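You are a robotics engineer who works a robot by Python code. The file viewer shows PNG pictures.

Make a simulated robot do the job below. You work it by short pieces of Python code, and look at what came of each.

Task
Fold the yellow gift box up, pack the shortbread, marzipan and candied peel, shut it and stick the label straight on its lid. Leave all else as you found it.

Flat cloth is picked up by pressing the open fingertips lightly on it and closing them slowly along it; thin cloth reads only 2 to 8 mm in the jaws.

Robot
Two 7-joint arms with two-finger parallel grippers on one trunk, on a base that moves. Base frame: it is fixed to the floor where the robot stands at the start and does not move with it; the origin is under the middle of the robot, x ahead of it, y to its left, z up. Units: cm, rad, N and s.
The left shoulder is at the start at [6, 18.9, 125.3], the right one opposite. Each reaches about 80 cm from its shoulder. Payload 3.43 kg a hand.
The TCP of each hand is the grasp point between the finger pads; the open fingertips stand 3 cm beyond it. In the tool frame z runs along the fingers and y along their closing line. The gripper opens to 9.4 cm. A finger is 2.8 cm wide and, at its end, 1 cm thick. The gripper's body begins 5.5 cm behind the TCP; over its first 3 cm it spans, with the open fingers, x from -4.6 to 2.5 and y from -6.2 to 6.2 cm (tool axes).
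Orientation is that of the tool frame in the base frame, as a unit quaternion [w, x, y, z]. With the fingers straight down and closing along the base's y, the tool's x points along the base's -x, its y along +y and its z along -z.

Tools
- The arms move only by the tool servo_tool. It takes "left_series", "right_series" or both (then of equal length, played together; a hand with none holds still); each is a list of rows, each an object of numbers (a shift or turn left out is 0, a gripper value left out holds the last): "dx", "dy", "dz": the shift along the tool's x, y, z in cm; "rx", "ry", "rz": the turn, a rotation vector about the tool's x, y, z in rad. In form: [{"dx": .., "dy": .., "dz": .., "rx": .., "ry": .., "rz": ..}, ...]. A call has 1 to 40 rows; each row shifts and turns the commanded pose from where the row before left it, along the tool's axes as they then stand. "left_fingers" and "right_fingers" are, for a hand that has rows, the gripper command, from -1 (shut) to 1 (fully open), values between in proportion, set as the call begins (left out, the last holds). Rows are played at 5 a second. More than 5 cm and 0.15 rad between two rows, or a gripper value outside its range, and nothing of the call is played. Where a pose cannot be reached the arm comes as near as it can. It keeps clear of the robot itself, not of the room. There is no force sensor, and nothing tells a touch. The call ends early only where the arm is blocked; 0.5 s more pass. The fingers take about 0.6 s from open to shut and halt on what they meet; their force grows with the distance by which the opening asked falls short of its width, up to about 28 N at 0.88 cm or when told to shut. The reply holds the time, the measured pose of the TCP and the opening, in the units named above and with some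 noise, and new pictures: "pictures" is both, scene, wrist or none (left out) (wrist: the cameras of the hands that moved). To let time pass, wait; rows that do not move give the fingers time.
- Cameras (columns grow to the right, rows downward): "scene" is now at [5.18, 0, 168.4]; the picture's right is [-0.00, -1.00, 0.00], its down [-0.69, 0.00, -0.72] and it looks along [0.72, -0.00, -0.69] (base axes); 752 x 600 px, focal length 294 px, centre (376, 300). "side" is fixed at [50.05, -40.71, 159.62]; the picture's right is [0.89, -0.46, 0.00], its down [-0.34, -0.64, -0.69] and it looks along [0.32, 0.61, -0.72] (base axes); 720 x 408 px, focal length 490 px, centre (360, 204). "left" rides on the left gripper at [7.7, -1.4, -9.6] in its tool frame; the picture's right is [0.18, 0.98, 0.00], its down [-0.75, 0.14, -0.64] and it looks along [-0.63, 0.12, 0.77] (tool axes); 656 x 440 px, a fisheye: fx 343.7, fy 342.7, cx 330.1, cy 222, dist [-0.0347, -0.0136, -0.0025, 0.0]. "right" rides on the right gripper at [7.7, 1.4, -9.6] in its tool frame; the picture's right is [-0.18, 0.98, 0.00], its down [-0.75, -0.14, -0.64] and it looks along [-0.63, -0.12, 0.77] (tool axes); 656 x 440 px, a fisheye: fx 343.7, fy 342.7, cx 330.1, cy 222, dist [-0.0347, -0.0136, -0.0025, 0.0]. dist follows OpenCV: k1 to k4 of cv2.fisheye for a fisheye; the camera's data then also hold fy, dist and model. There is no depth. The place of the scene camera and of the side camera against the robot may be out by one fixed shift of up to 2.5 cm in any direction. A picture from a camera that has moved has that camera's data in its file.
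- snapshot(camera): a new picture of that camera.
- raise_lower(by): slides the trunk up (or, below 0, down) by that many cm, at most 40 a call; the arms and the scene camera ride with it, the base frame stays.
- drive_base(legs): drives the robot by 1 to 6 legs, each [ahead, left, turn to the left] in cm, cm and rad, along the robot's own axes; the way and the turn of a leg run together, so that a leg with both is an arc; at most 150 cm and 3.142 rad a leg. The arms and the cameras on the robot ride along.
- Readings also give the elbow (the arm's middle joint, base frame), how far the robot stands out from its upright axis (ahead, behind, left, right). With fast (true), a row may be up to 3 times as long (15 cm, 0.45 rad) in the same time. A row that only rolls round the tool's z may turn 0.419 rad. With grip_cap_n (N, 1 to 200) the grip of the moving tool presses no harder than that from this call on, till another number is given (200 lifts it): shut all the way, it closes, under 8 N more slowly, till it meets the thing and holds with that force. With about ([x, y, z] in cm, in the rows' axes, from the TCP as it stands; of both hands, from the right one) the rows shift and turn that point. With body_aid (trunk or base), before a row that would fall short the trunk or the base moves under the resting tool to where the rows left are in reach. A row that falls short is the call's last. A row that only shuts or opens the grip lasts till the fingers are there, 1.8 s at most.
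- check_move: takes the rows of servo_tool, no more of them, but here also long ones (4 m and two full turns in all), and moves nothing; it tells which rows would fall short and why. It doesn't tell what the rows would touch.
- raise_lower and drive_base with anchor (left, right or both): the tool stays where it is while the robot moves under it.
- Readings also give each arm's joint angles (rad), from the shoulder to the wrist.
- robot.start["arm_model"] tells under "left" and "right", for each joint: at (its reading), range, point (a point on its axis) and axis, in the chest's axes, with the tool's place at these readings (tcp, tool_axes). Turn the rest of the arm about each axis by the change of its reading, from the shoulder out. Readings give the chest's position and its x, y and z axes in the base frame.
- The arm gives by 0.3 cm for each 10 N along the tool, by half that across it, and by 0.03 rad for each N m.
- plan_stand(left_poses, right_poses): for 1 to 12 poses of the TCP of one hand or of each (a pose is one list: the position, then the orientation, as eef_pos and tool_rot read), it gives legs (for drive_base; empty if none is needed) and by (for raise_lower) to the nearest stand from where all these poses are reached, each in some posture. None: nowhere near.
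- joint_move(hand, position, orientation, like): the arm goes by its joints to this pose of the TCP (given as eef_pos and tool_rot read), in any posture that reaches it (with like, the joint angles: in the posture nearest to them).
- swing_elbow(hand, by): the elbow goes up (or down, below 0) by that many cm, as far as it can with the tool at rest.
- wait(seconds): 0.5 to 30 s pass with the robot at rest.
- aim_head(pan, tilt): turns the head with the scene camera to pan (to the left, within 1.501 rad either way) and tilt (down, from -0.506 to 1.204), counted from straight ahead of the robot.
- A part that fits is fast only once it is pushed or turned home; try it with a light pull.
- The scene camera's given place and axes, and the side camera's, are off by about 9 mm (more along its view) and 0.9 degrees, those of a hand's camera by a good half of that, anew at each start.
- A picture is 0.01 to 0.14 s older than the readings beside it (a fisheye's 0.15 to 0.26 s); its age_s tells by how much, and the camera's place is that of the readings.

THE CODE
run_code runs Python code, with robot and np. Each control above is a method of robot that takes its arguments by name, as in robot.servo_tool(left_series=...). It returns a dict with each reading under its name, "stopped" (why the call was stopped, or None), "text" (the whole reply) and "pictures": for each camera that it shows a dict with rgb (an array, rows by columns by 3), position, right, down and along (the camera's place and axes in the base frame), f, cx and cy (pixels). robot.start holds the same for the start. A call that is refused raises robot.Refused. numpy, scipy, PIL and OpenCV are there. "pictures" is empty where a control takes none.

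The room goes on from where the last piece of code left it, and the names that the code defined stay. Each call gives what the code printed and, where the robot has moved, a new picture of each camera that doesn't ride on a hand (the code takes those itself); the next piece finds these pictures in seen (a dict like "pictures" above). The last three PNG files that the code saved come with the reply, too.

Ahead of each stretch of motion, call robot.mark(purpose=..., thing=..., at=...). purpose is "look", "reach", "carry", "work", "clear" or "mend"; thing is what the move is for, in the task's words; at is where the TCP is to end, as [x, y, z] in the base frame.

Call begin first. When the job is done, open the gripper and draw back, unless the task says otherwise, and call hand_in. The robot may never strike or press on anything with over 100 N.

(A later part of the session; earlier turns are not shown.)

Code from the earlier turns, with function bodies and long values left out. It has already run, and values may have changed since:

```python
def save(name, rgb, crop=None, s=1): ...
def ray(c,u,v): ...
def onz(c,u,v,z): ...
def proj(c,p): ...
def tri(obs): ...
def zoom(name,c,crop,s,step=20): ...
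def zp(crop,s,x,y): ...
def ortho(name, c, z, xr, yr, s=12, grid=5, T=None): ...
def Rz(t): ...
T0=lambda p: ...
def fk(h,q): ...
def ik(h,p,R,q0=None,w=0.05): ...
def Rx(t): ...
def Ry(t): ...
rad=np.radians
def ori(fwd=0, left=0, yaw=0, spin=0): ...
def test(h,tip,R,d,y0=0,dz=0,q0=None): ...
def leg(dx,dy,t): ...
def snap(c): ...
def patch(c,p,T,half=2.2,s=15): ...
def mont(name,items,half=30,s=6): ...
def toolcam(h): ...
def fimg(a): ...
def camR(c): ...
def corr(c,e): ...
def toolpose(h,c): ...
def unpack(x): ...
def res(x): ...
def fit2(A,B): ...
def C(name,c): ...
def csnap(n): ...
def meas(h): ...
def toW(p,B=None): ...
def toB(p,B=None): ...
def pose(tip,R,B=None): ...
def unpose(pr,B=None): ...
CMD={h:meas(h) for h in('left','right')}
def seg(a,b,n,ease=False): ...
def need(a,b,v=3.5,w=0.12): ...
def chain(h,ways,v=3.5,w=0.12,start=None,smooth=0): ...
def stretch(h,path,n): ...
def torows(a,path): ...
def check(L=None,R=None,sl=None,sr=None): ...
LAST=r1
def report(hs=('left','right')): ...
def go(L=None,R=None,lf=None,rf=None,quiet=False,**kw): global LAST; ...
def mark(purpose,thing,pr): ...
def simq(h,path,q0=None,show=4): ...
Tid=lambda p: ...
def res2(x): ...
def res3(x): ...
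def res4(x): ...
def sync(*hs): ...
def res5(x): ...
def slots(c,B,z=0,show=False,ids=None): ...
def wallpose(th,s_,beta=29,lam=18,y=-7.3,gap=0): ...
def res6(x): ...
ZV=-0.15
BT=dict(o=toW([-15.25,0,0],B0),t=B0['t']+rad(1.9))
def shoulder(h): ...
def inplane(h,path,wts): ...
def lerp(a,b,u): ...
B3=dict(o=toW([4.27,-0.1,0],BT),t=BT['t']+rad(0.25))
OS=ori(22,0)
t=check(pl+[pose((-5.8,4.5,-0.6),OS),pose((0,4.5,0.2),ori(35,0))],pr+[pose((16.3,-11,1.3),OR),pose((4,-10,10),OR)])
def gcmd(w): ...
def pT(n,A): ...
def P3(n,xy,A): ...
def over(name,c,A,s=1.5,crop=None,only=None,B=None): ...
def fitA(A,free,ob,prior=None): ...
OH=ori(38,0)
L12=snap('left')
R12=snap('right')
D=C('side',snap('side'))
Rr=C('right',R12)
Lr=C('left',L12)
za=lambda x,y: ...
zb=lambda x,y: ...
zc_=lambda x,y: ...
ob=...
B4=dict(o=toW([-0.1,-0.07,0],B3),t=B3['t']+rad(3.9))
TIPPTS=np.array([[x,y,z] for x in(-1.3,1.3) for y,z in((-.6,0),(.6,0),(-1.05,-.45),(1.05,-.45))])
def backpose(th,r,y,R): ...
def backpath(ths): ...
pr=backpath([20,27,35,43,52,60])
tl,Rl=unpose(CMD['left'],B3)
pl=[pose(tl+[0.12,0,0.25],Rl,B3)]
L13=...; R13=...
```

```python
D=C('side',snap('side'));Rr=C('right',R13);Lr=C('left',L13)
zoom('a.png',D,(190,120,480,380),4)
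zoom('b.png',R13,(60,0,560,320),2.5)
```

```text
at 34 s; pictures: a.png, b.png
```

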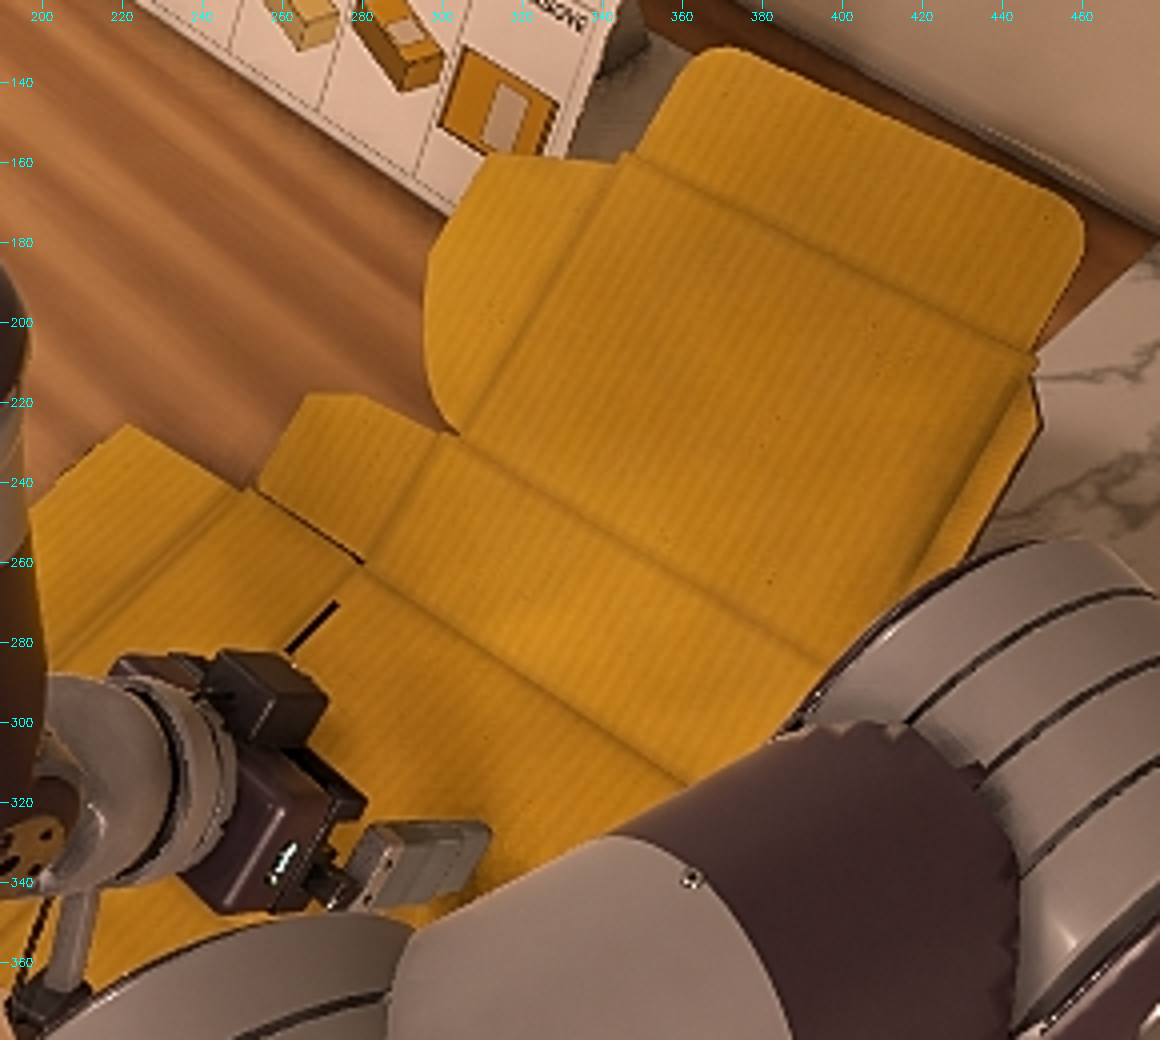

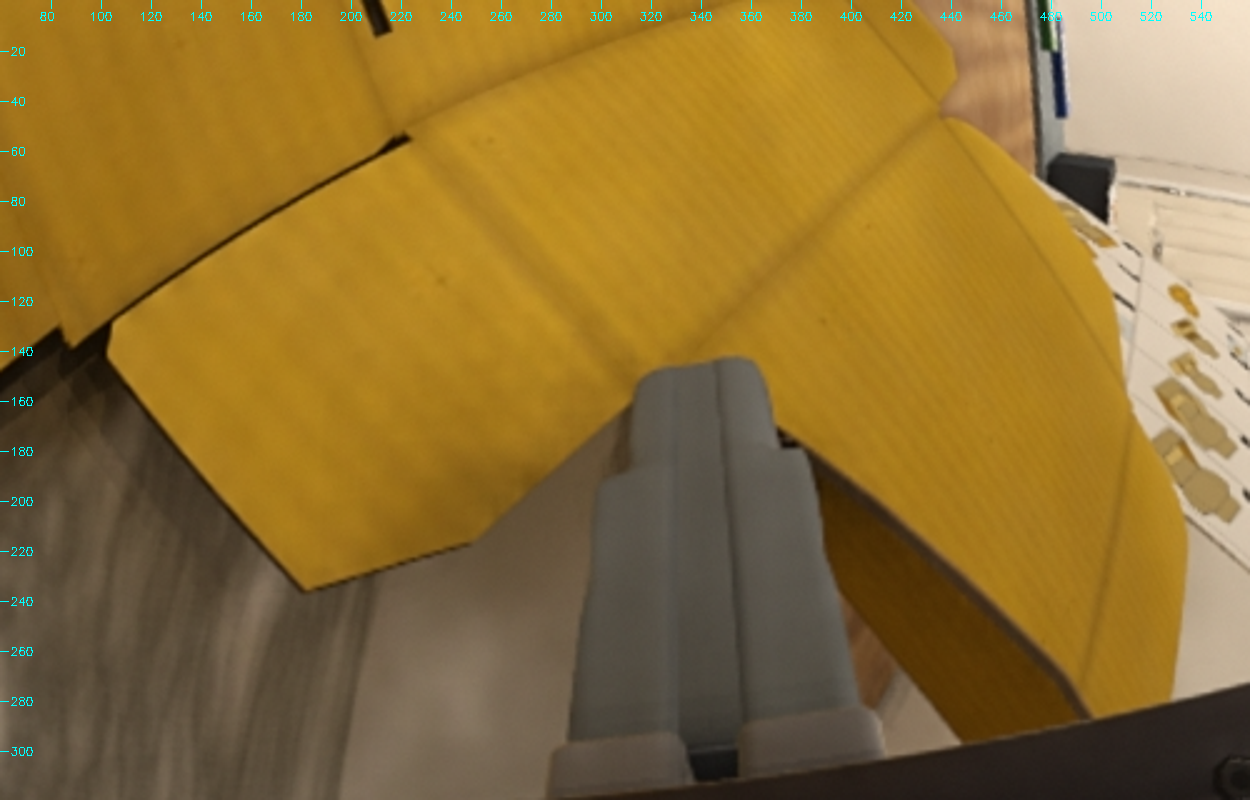

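```python
za=lambda x,y:zp((190,120),4,x,y);zb=lambda x,y:zp((60,0),2.5,x,y)
ob=[(D,'flapR',(26.6,-16.8),za(1041,424)),(D,'lid',(29.4,-10.6),za(1039,359)),(D,'lid',(29.4,10.6),za(624,152)),(D,'flapL',(26.6,16.8),za(490,154)),(D,'lid',(14.65,10.6),za(461,434)),(D,'base',(7.7,11.4),za(364,562)),(D,'base',(4,11.08),za(312,627)),(D,'inL',(7.1,26.35),za(128,424)),(D,'ebL',(12.9,18.55),za(307,394)),
(Rr,'ebR',(12.9,-18.55),zb(307,591)),(Rr,'ebR',(14.1,-16.2),zb(474,541)),(Rr,'base',(7.75,-11.45),zb(402,137)),(Rr,'outR',(7.7,-18.7),zb(72,347)),(Rr,'lid',(14.7,10.6),zb(942,116)),(Rr,'flapL',(26.6,16.8),zb(1186,530)),
(Lr,'base',(-7.75,11.4),(746/1.2,121/1.2)),(Lr,'base',(-4,11.08),(665/1.2,174/1.2)),(Lr,'base',(-4,-11.08),(27/1.2,123/1.2)),(Lr,'base',(4,-11.08),(114/1.2,203/1.2)),(Lr,'base',(7.75,-11.4),(137/1.2,229/1.2)),(Lr,'lid',(14.7,10.6),(486/1.2,343/1.2))]
A=fitA({'tilt':6,'back':30,'flapR':60},['x','y','z','yaw','tilt','roll','back','lid','flapR','ebR'],ob)
def inpanel(n,A,h='right',pr_=None):
    t,R=unpose(pr_ or meas(h));Rp,tp=pT(n,A)
    pts_=np.array([[0,0,0],[1.3,-1,0],[1.3,1,0],[-1.3,-1,0],[-1.3,1,0],[-1.3,1.6,-2.3]])
    return ((pts_@R.T+t-tp)@Rp).round(1)
print(inpanel('lid',A));print(inpanel('flapR',A))
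_=over('b.png',Rr,A,1.2)
```

```text
{'x': 0.33, 'y': 0.17, 'z': 0.23, 'yaw': 1.88, 'tilt': 5.25, 'roll': 0.41, 'back': 26.72, 'lid': 3.27, 'flapR': 64.76, 'ebR': 4.86} res [ -0.   1.   0.   1.  -0.  -1.  -1.  -1.  -1.   1.  -0.   1.  -0.   1.
  -2.  -1.   0.  -1.   1.  -1.  -2.   1.   1.  -1.   1.  -3.  -1.  -1.
 -27. -96.  -5.  -1.  -5.   5.   0.   1.  -1.  -0.   3.  -1.  -2.   3.]
[[ 15.5 -12.4   1.9]
 [ 13.9 -12.8   2. ]
 [ 14.9 -11.8   3.4]
 [ 16.  -12.9   0.5]
 [ 17.  -11.9   1.9]
 [ 18.  -13.6   3.3]]
[[ 15.5 -13.1  -0.8]
 [ 13.9 -13.3  -1.2]
 [ 14.9 -14.2   0.3]
 [ 16.  -12.   -1.9]
 [ 17.  -12.8  -0.4]
 [ 18.  -14.8  -1.3]]
at 34 s; pictures: b.png
```

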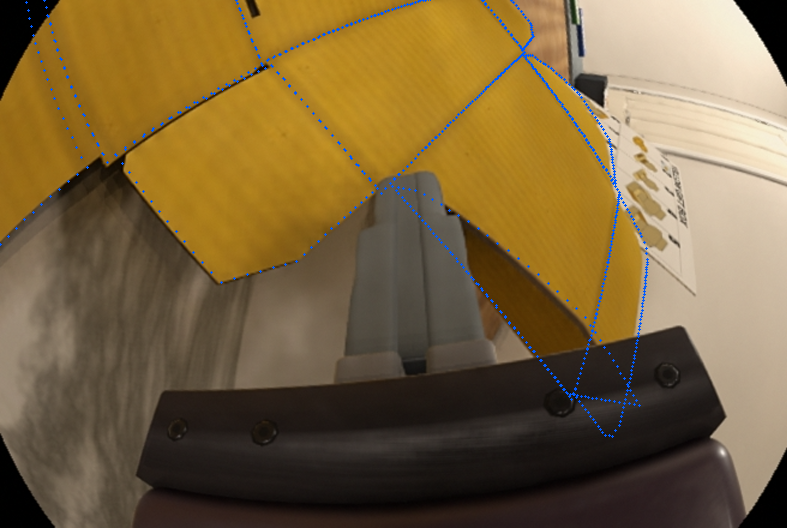

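```python
OR2=ori(0,54,-15)
pr=chain('right',[pose((15.6,-13.0,4.6),ori(0,57,-4))+(3,),pose((17.5,-14.6,2.4),ori(0,55,-10))+(3,),pose((20,-15.2,1.5),OR2)+(2,)])
if 'every row' in check(R=pr):
    mark('mend','yellow gift box',pr[-1]);_=go(R=pr)
    L14=snap('left');R14=snap('right');D=C('side',snap('side'));Rr=C('right',R14);Lr=C('left',L14)
    zoom('a.png',D,(190,130,490,380),4);save('b.png',R14['rgb'],None,1.5)
    print(slots(Lr,B4,ZV,True))
```

```text
every row is in reach
left tip [0.27 3.68 0.84] err [0.1  0.11 0.59] rot [-0.1 -1.1  0.6] open 9.36 q [-0.68  0.69  0.84  1.76  0.6  -0.81  0.14]
right tip [ 19.99 -15.32   1.39] err [-0.01 -0.12 -0.11] rot [-0.1  0.4 -0.2] open 0.0 q [ 0.26  1.73 -0.16  0.73 -2.11 -1.21  2.48]
(-1, 1) [-3.5  11.75] [12 67]
(-1, -1) [ -3.2  -11.16] [10 65]
(1, -1) [  4.97 -11.  ] [ 9 62]
box shift [0.71 0.24] turn 0.69 scale 1.031 n 3
{'o': array([60.29706597, -2.68320033, 88.46      ]), 't': np.float64(0.42455361707218414)}
at 36 s; pictures: scene, side, a.png, b.png
```

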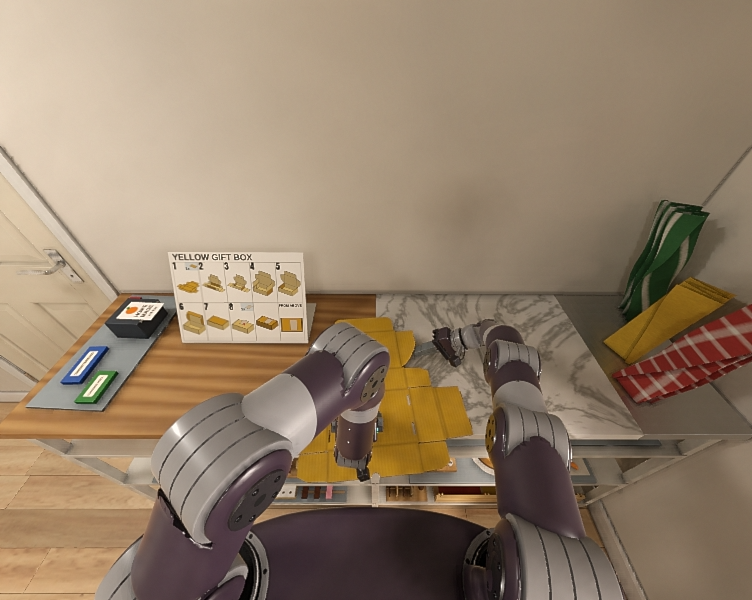

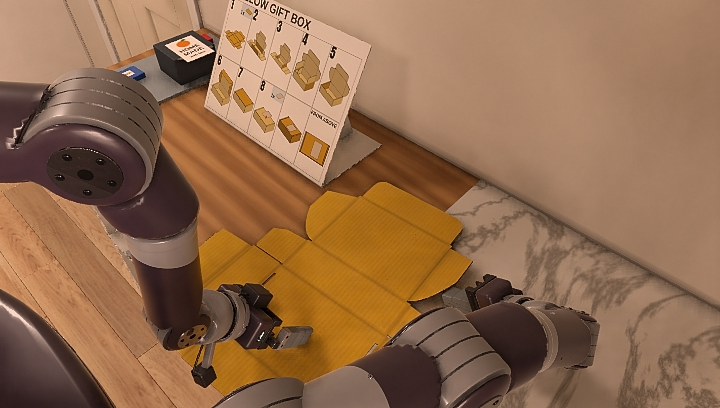

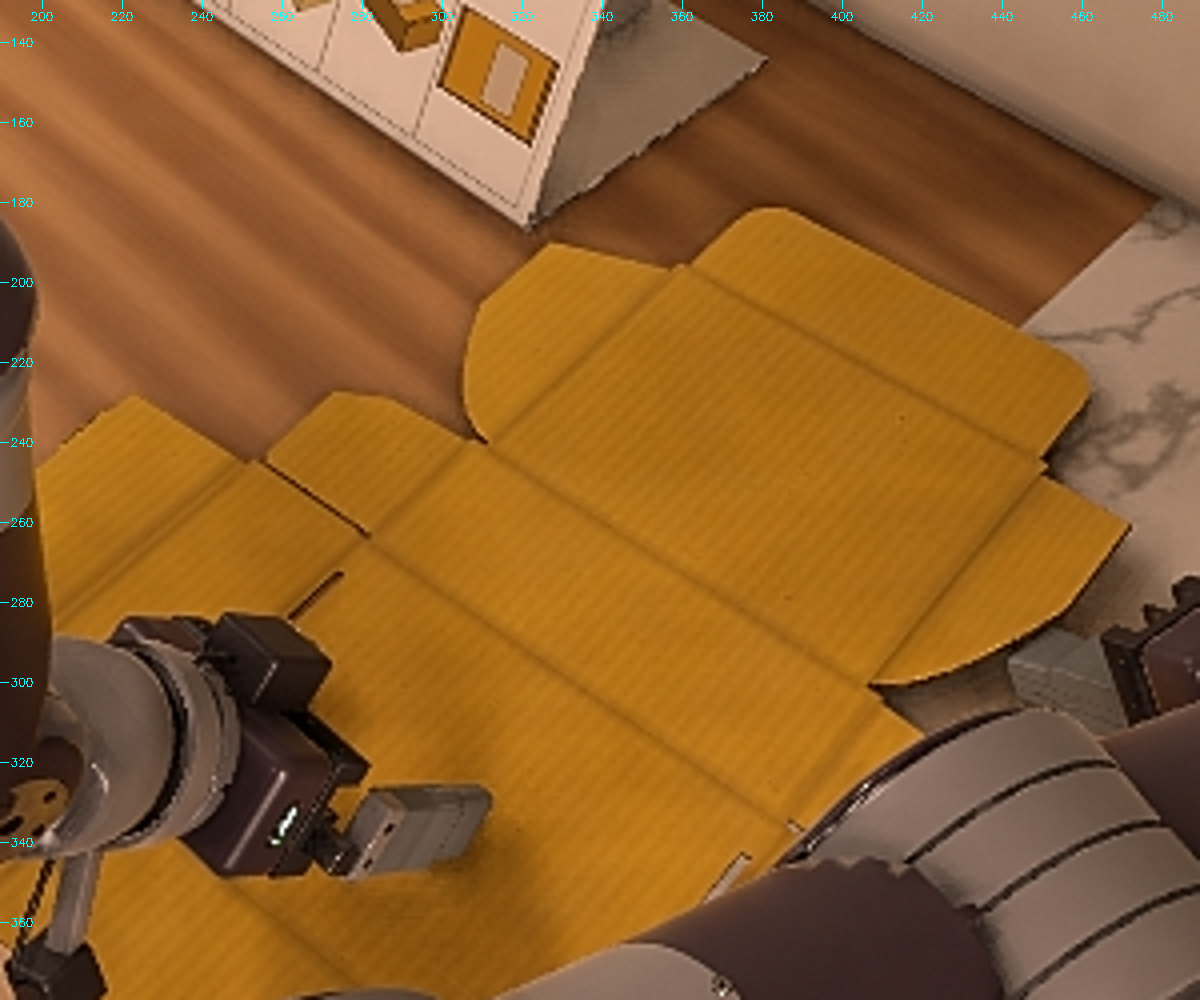

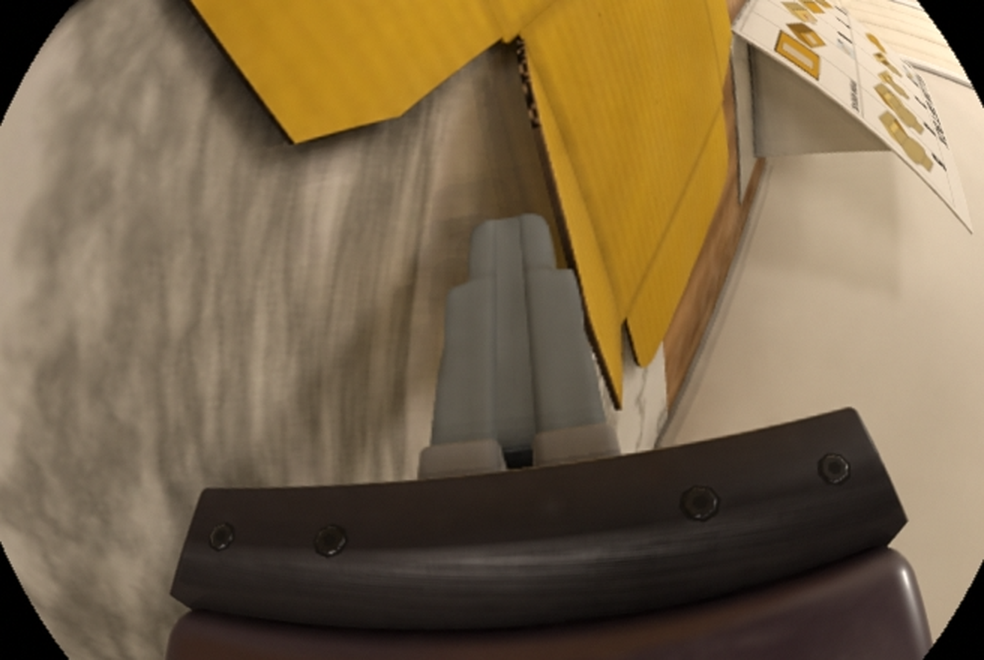

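```python
za=lambda x,y:zp((190,130),4,x,y);zb=lambda x,y:zp((0,0),1.5,x,y)
ob=[(D,'flapR',(26.6,-16.8),za(1131,527)),(D,'lid',(29.4,-10.6),za(1046,466)),(D,'lid',(29.4,10.6),za(675,265)),(D,'flapL',(26.6,16.8),za(552,243)),(D,'lid',(14.65,10.6),za(488,443)),(D,'base',(7.7,11.4),za(370,536)),(D,'base',(4,11.08),za(316,595)),(D,'inL',(7.1,26.35),za(136,394)),(D,'ebL',(12.9,18.55),za(334,393)),(D,'lid',(14.7,-10.6),za(870,684)),(D,'base',(7.75,-11.3),za(790,822)),
(Rr,'ebR',(12.9,-18.55),zb(298,143)),(Rr,'ebR',(14.1,-16.2),zb(400,117)),(Rr,'lid',(14.7,-10.65),zb(519,36)),(Rr,'flapR',(26.6,-16.8),zb(622,405))]
A=fitA({'back':3,'flapR':30},['x','y','yaw','back','lid','flapR','ebR','z'],ob)
print(P3('flapR',[(21.2,-16.8),(26.6,-16.8)],A).round(1),P3('lid',[(17,-10.6),(24,-10.6)],A).round(1))
_=over('b.png',Lr,A,1.2)
```

```text
{'x': 0.63, 'y': 0.22, 'yaw': 1.48, 'back': 2.35, 'lid': -1.61, 'flapR': 28.83, 'ebR': 0.21, 'z': 0.01} res [ 1. -1.  1. -1.  2. -0. -0.  0.  0.  1.  1.  1.  1.  1.  0. -0.  1. -0.
  0.  0. -0. -1.  1.  0. -2.  0.  1. -4. -0. -1.]
[[ 22.2 -15.3   3.2]
 [ 27.6 -15.1   3.3]] [[17.9 -9.9  0.2]
 [24.9 -9.8  0.3]]
at 36 s; pictures: b.png
```

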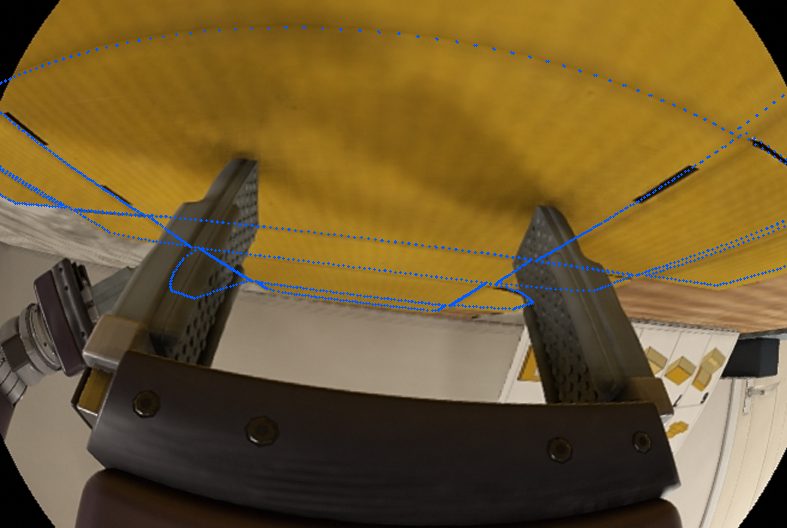

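```python
B5=dict(o=toW([0.63,0.22,0],B4),t=B4['t']+rad(1.45));BOX=B5
print('box in T',toB(B5['o'],BT).round(2),np.degrees(B5['t']-BT['t']))
tl,Rl=unpose(meas('left'),BT);print(tl)
yh=1.0
pl=chain('left',[pose(tl+[0,0,0.9],OH,BT)+(2,),pose((1,2,2.0),ori(30,0),BT)+(2,),pose((-1.25,yh,1.3),OS,BT)+(2,),pose((-1.25,yh,0.45),OS,BT)+(2,),pose((-1.15,yh,-0.25),OS,BT)+(4,)])
OR3=ori(0,70,-14)
pr=chain('right',[pose((20.2,-19,3.6),OR3)+(6,)])
pr2=chain('right',[pose((20.5,-8.8,3.5),OR3)+(4,)],start=pr[-1])
OH=ori(47,0)
t=check(pl+[pose((1.0,0.5,0.4),OH)],pr+pr2+[pose((15,-8.8,9.8),ori(0,70,-3)),pose((3.4,-8.8,7.9),ori(0,62,0))])
if 'every row' in t:
    mark('mend','yellow gift box',pl[-1]);_=go(pl,pr)
    R15=snap('right');A={'tilt':15,'pivot':-4.9,'back':2,'lid':-2,'flapR':29}
    over('c.png',C('right',R15),A,1.2);_=over('a.png',C('side',snap('side')),A,2,(130,80,560,408))
```

```text
box in T [4.78 0.09 0.  ] 5.599999999999999
[4.16936755 3.51921583 0.83546676]
Traceback (most recent call last):
  File "code47", line 10, in <module>
    t=check(pl+[pose((1.0,0.5,0.4),OH)],pr+pr2+[pose((15,-8.8,9.8),ori(0,70,-3)),pose((3.4,-8.8,7.9),ori(0,62,0))])
  File "code13", line 47, in check
    t=robot.check_move(**kw)['text'];print(t);return t
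      ~~~~~~~~~~~~~~~~^^^^^^
Refused: give rows for one hand, or as many for the one as for the other
at 36 s; pictures: none, as the robot has not moved
```

```python
_check=check
def check(L=None,R=None,**k):
    if L and R:
        n=max(len(L),len(R));L=L+[L[-1]]*(n-len(L));R=R+[R[-1]]*(n-len(R))
    return _check(L,R,**k)
t=check(pl+[pose((1.0,0.5,0.4),OH)],pr+pr2+[pose((15,-8.8,9.8),ori(0,70,-3)),pose((3.4,-8.8,7.9),ori(0,62,0))])
if 'every row' in t:
    mark('mend','yellow gift box',pl[-1]);_=go(pl,pr)
    R15=snap('right');A={'tilt':15,'pivot':-4.9,'back':2,'lid':-2,'flapR':29}
    over('c.png',C('right',R15),A,1.2);_=over('a.png',C('side',snap('side')),A,2,(130,80,560,408))
```

```text
right hand would fall short: row 3, 4, 5, 6, 7, 8, 9, 10 (row 3: the arm is stretched; short by 0.7 cm and 0.052 rad; another posture of the arm reaches the last pose; with body_aid the robot looks for a place from which the rows are in reach)
at 36 s; pictures: scene, side
```

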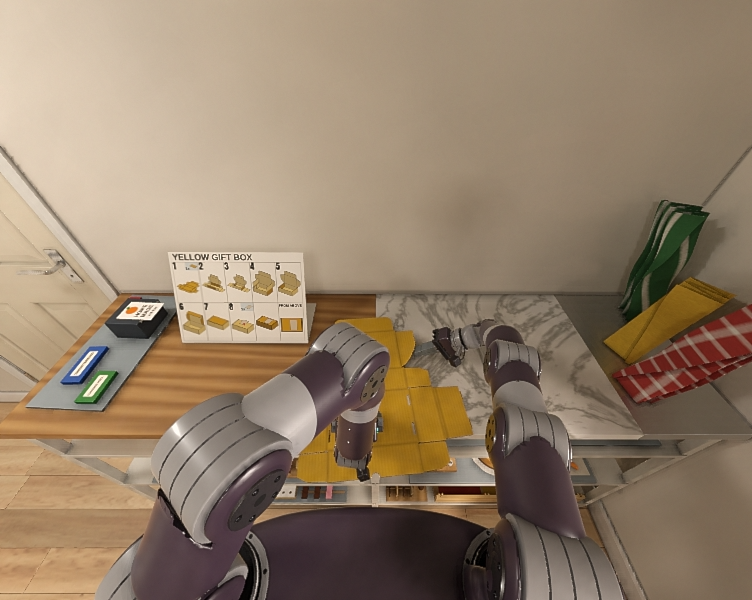

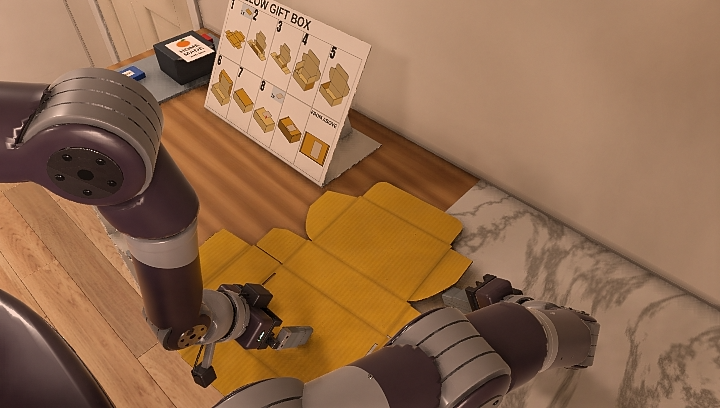

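```python
for X,yw,ti in((20,-14,68),(19,-14,68),(18.3,-12,68),(19,-17,68)):
    O=ori(0,ti,yw);print(X,yw,end=' ')
    check(R=chain('right',[pose((X,-15.5,2.2),ori(0,60,yw))+(3,),pose((X,-12.5,3.2),O)+(2,),pose((X,-8.8,3.3),O)+(2,),pose((15,-8.8,9.8),ori(0,68,-3))+(2,),pose((3.4,-8.8,7.9),ori(0,62,0))+(2,)]))
check(L=pl+[pose((1.0,0.5,0.4),OH)])
```

```text
20 -14 right hand would fall short: row 3, 4, 5, 6 (row 3: the arm is stretched; short by 0.5 cm and 0.035 rad; another posture of the arm reaches the last pose; with body_aid the robot looks for a place from which the rows are in reach)
19 -14 every row is in reach
18.3 -12 every row is in reach
19 -17 every row is in reach
every row is in reach
at 36 s; pictures: scene, side
```

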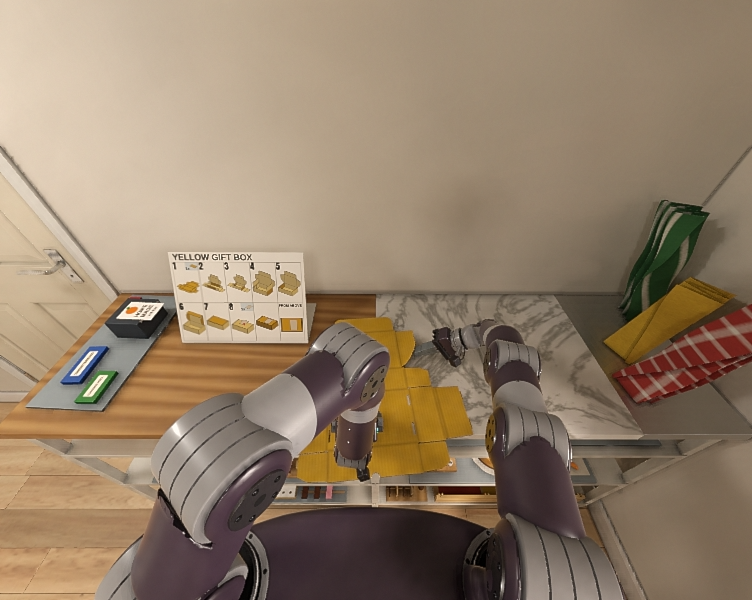

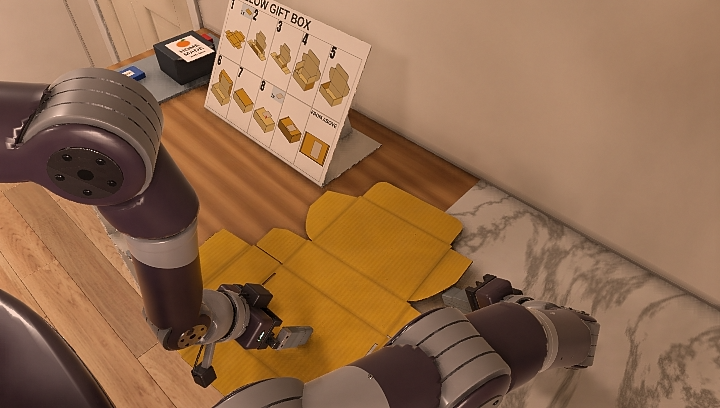

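```python
mark('mend','yellow gift box',pl[-1]);_=go(pl)
R15=snap('right');A={'tilt':15,'pivot':-4.8,'back':2,'lid':-2,'flapR':29}
over('c.png',C('right',R15),A,1.2);_=over('a.png',C('side',snap('side')),A,1.6,(130,80,560,408))
```

```text
left tip [-5.91  1.61 -0.18] err [-0.09  0.13  0.07] rot [-0.  -0.2 -0.1] open 9.32 q [-0.73  0.65  0.76  1.81  0.62 -0.45  0.13]
right tip [ 18.99 -16.03   1.38] err [ 0.01 -0.12 -0.12] rot [-0.1  0.3 -0.2] open 0.0 q [ 0.26  1.73 -0.15  0.74 -2.1  -1.21  2.48]
at 39 s; pictures: scene, side, c.png, a.png
```

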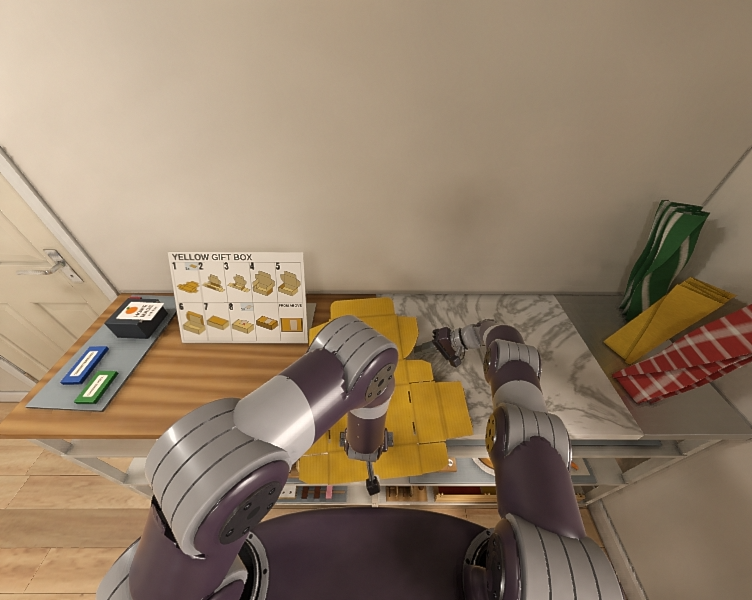

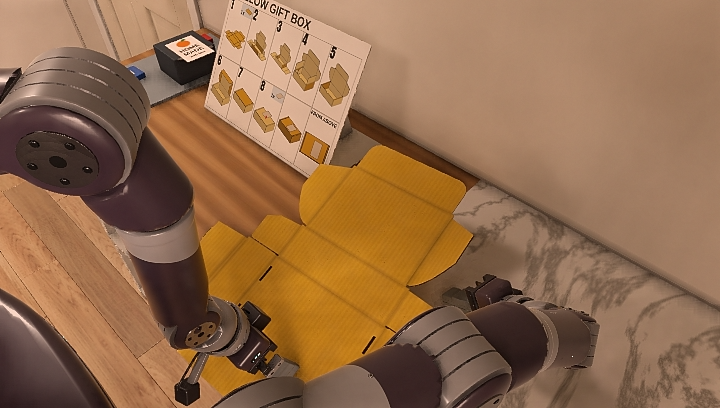

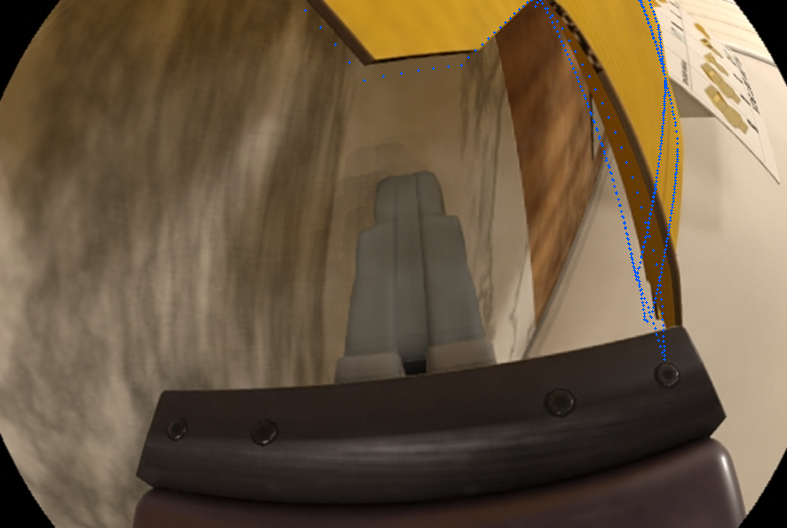

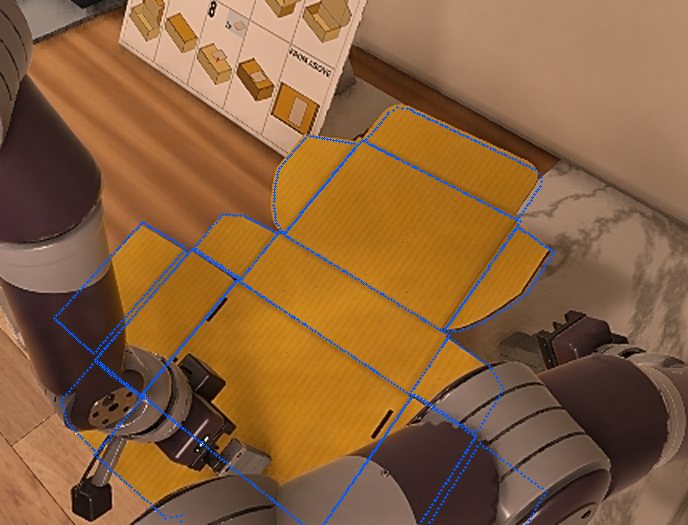

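```python
OR3=ori(0,68,-14)
pr=chain('right',[pose((19,-14.5,2.2),ori(0,60,-14))+(2,),pose((19,-12,3.2),OR3)+(2,),pose((19,-8.8,3.3),OR3)+(2,)])
mark('reach','yellow gift box',pr[-1]);_=go(R=pr,quiet=True)
pl=chain('left',[pose((-1.22,yh,0.25),OS,BT)+(2,),pose((-1.1,yh,1.6),OS,BT)+(2,),pose((-2.5,0.8,2.9),ori(34,0))+(2,),pose((0.9,0.5,2.6),OH)+(2,),pose((0.95,0.5,1.2),OH)+(3,),pose((1.15,0.5,0.45),OH)+(2,)])
mark('work','yellow gift box',pl[-1]);_=go(pl)
R16=snap('right');L16=snap('left');A={'back':20,'lid':3,'flapR':35}
over('c.png',C('right',R16),A,1.2);over('b.png',C('left',L16),A,1.2);_=over('a.png',C('side',snap('side')),A,1.6,(130,80,560,408))
```

```text
left tip [1.24 0.44 0.96] err [ 0.09 -0.06  0.51] rot [-0.  -0.8  0.2] open 9.36 q [-0.82  0.82  0.78  1.66  0.85 -0.91  0.12]
right tip [18.91 -8.89  3.13] err [-0.09 -0.09 -0.17] rot [-0.1  0.2 -0.2] open 0.0 q [ 0.18  1.79 -0.13  0.69 -1.88 -1.33  2.39]
at 44 s; pictures: scene, side, c.png, b.png, a.png
```

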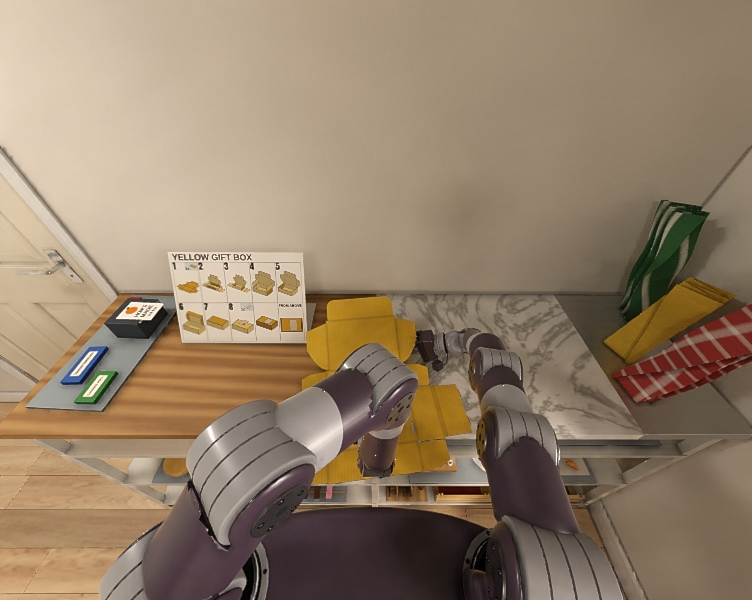

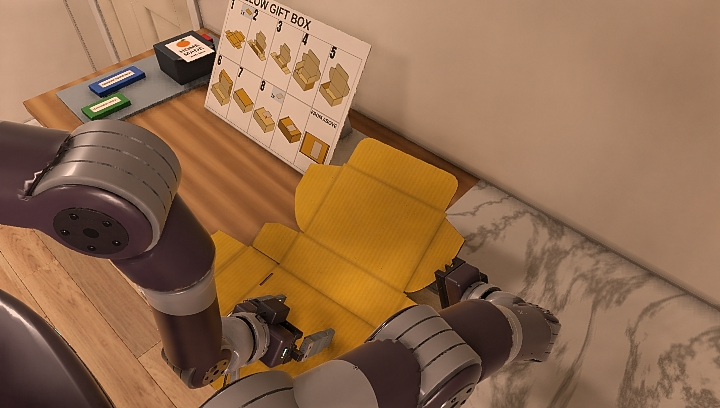

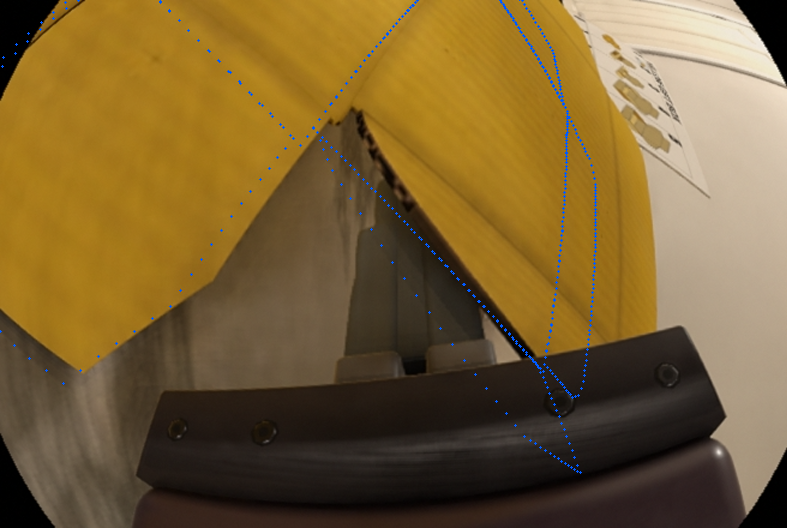

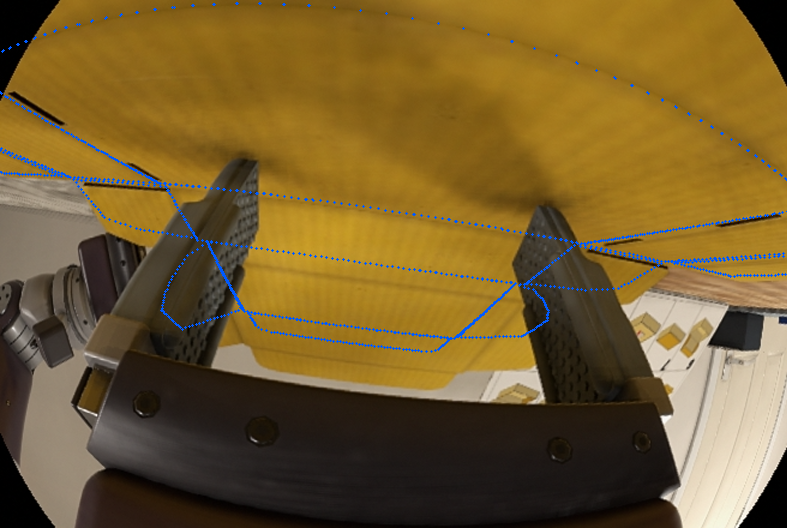

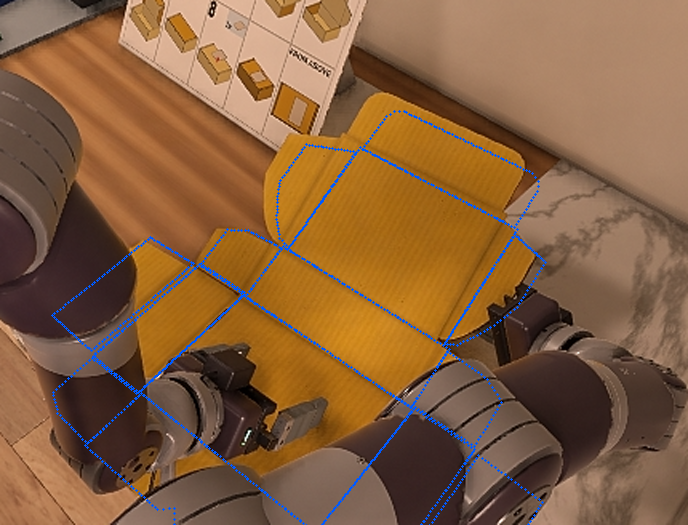

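```python
D=C('side',snap('side'));Rr=C('right',R16);Lr=C('left',L16)
za=lambda x,y:zp((130,80),1.6,x,y);zb=lambda x,y:zp((0,0),1.2,x,y)
ob=[(D,'lid',(29.4,10.6),za(348,133)),(D,'flapL',(26.6,16.8),za(285,135)),(D,'lid',(14.65,10.6),za(283,245)),(D,'lid',(29.4,-10.6),za(507,215)),(D,'flapR',(26.6,-16.8),za(535,255)),(D,'inL',(7.1,26.35),za(143,241)),(D,'ebL',(12.9,18.55),za(218,229)),
(Rr,'ebR',(12.9,-18.55),zb(85,373)),(Rr,'ebR',(14.1,-16.2),zb(213,281)),(Rr,'lid',(14.7,-10.65),zb(357,110)),
(Lr,'base',(-4,-11.08),zb(37,108)),(Lr,'base',(4,-11.08),zb(147,173)),(Lr,'base',(-4,11.08),zb(750,221)),(Lr,'base',(7.75,-11.4),zb(168,188)),(Lr,'base',(7.75,11.4),zb(588,250))]
A=fitA({'back':22,'lid':5,'flapR':35,'pivot':-4.8},['x','y','yaw','tilt','back','lid','flapR'],ob)
print(inpanel('lid',A))
```

```text
{'x': -0.2, 'y': 0.27, 'yaw': 1.09, 'tilt': 1.35, 'back': 26.22, 'lid': 4.19, 'flapR': 33.53} res [-2.  0.  4. -1. -3. -0.  1. -1.  1. -1.  0. -2.  0. -1.  2. -2. -1.  2.
 -1. -6. -0. -1. -4. -1. -2. -4.  1.  2. -1. -1.]
[[ 18.8  -9.5  -2.9]
 [ 17.2  -9.5  -3. ]
 [ 18.3  -8.8  -1.5]
 [ 19.3 -10.2  -4.3]
 [ 20.5  -9.5  -2.8]
 [ 20.8 -11.3  -1.4]]
at 44 s; pictures: none, as the robot has not moved
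```

```python
B6=dict(o=toW([-0.2,0.27,0],B5),t=B5['t']+rad(1.1));BOX=B6
def backpath(ths):
    return [backpose(t,np.interp(t,[20,45,90,128],[11.4,10.6,9.4,8.6]),np.interp(t,[20,60,100],[-9.4,-9.2,-9.0]),ori(0,np.interp(t,[22,45,80,120],[69,78,78,64]),np.interp(t,[22,70],[-15,-1]))) for t in ths]
print(unpose(CMD['right'])[0])
pr=backpath([27,33,40,47,55,63,71]);print([unpose(p)[0].round(1) for p in pr])
if 'every row' in check(R=pr+backpath([80,90,100,110,120,128])):
    mark('work','yellow gift box',pr[-1]);_=go(R=pr)
    L17=snap('left');R17=snap('right');A={'back':69,'lid':6,'flapR':30}
    over('b.png',C('left',L17),A,1.2);over('c.png',C('right',R17),A,1.2);_=over('a.png',C('side',snap('side')),A,1.6,(130,60,560,408))
```

```text
[19.02234087 -9.4369194   3.3       ]
[array([18.3, -9.4,  3.4]), array([17.8, -9.3,  4.4]), array([17. , -9.3,  5.4]), array([16.1, -9.3,  6.4]), array([15. , -9.2,  7.3]), array([13.8, -9.2,  8.1]), array([12.4, -9.1,  8.7])]
every row is in reach
left tip [1.46 0.17 0.96] err [ 0.1  -0.03  0.51] rot [-0.  -0.8  0.1] open 9.36 q [-0.82  0.82  0.78  1.66  0.85 -0.91  0.12]
right tip [12.27 -9.16  8.64] err [-0.18 -0.02 -0.07] rot [-0.2 -0.2 -0.2] open 0.0 q [ 0.22  1.64 -0.06  0.86 -1.96 -1.61  2.22]
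at 45 s; pictures: scene, side, b.png, c.png, a.png
```

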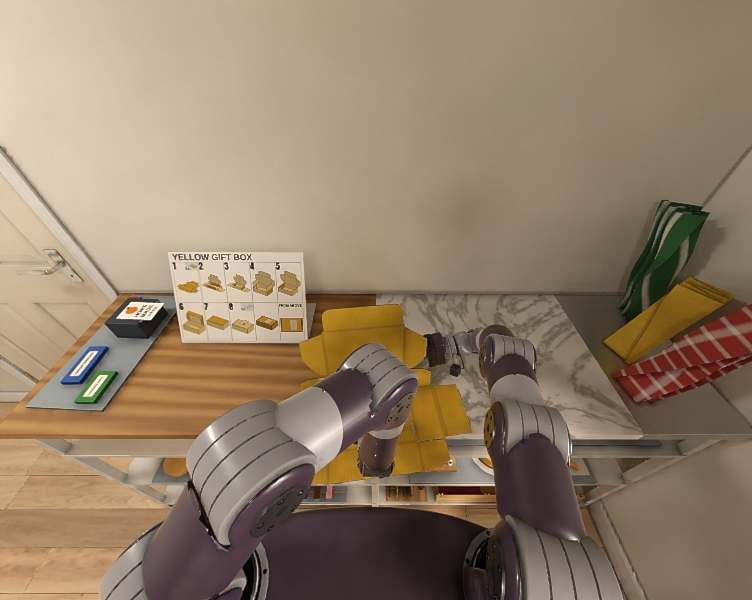

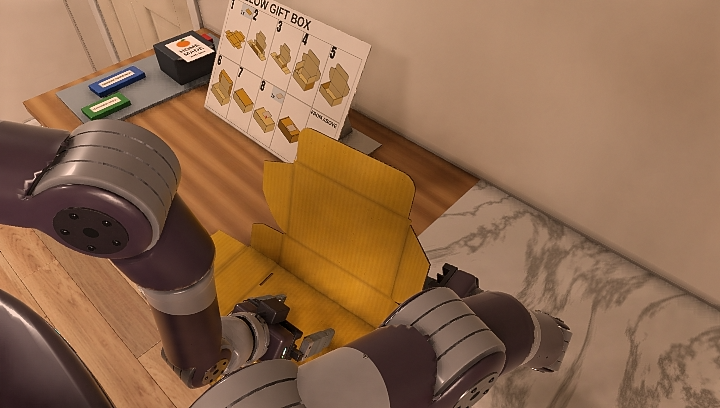

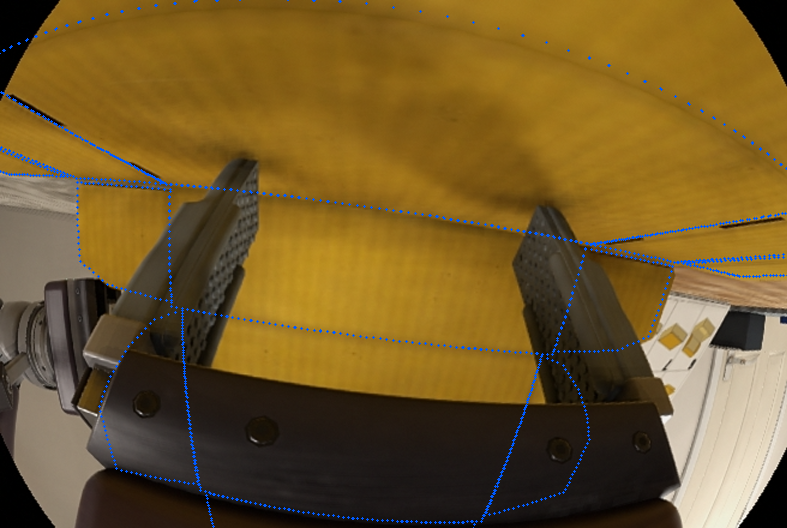

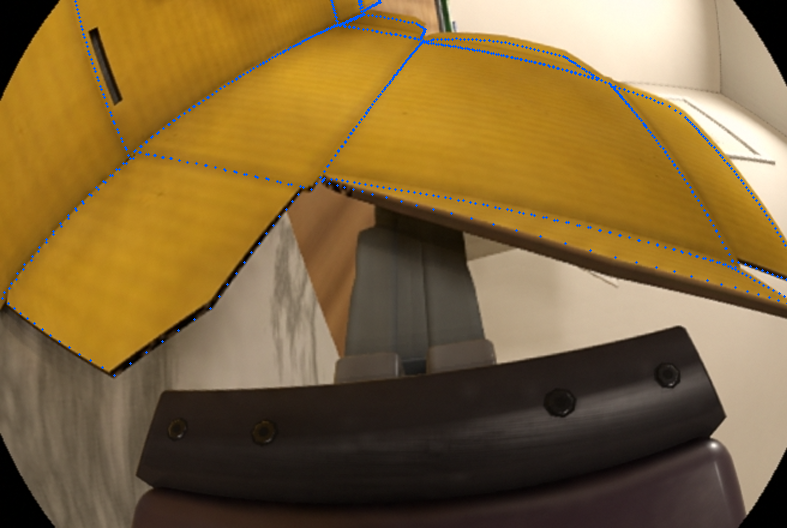

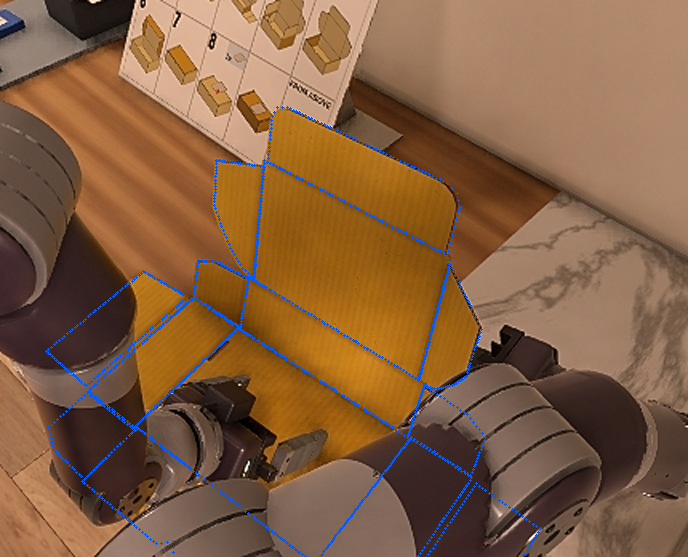

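```python
pr=backpath([80,89,98,107,115,122,127])
mark('work','yellow gift box',pr[-1]);_=go(R=pr)
L18=snap('left');R18=snap('right');A={'back':126,'lid':4,'flapR':29}
over('c.png',C('right',R18),A,1.2);_=over('a.png',C('side',snap('side')),A,1.6,(130,60,560,408))
```

```text
left tip [1.45 0.17 0.95] err [ 0.1  -0.04  0.5 ] rot [-0.  -0.8  0.1] open 9.36 q [-0.82  0.82  0.78  1.66  0.85 -0.91  0.12]
right tip [ 3.74 -9.03  7.7 ] err [ 0.04 -0.03 -0.06] rot [-0.   0.  -0.4] open 0.0 q [ 0.25  1.2   0.17  1.45 -2.04 -1.24  1.89]
at 47 s; pictures: scene, side, c.png, a.png
```

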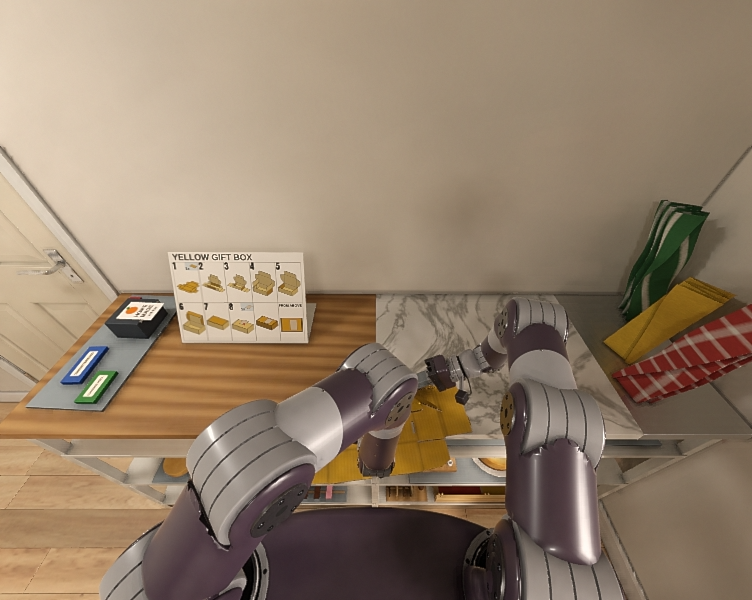

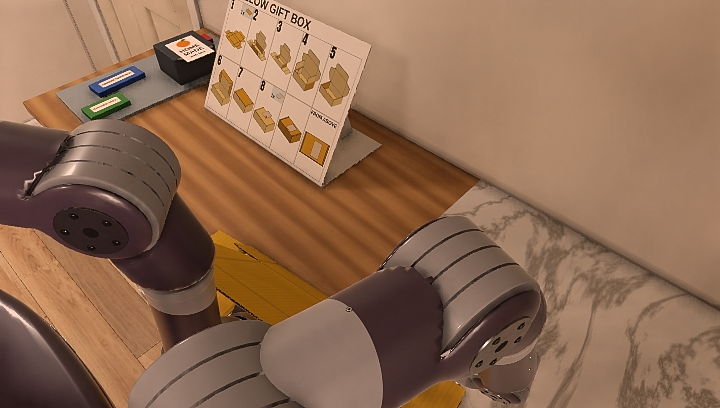

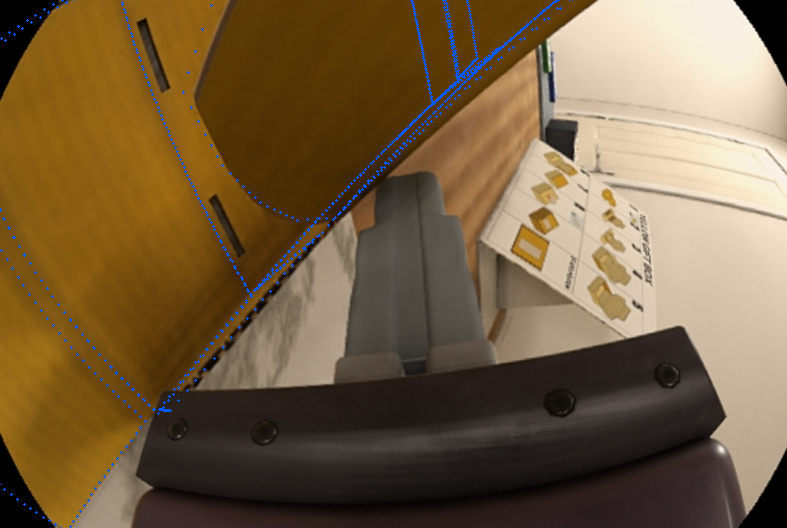

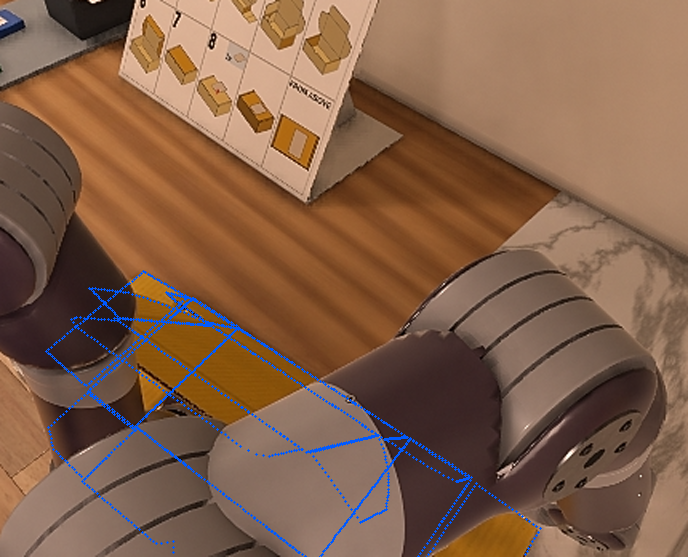

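```python
pr=[backpose(t,8.6,y,ori(0,ti,-1)) for t,y,ti in((118,-9,65),(107,-9,68),(96,-9.1,70),(86,-9.3,70),(78,-9.6,70))]
mark('clear','yellow gift box',pr[-1]);_=go(R=pr)
L19=snap('left');R19=snap('right');A={'back':85,'lid':0,'flapR':29}
over('c.png',C('right',R19),A,1.2);over('b.png',C('left',L19),A,1.2);_=over('a.png',C('side',snap('side')),A,1.6,(130,60,560,408))
```

```text
left tip [1.43 0.18 0.96] err [ 0.08 -0.02  0.51] rot [-0.  -0.8  0.1] open 9.36 q [-0.82  0.82  0.78  1.66  0.85 -0.91  0.12]
right tip [11.01 -9.55  7.96] err [ 0.03  0.05 -0.02] rot [-0.2  0.3  0.1] open 0.0 q [ 0.22  1.49  0.    1.03 -2.04 -1.47  2.16]
at 49 s; pictures: scene, side, c.png, b.png, a.png
```

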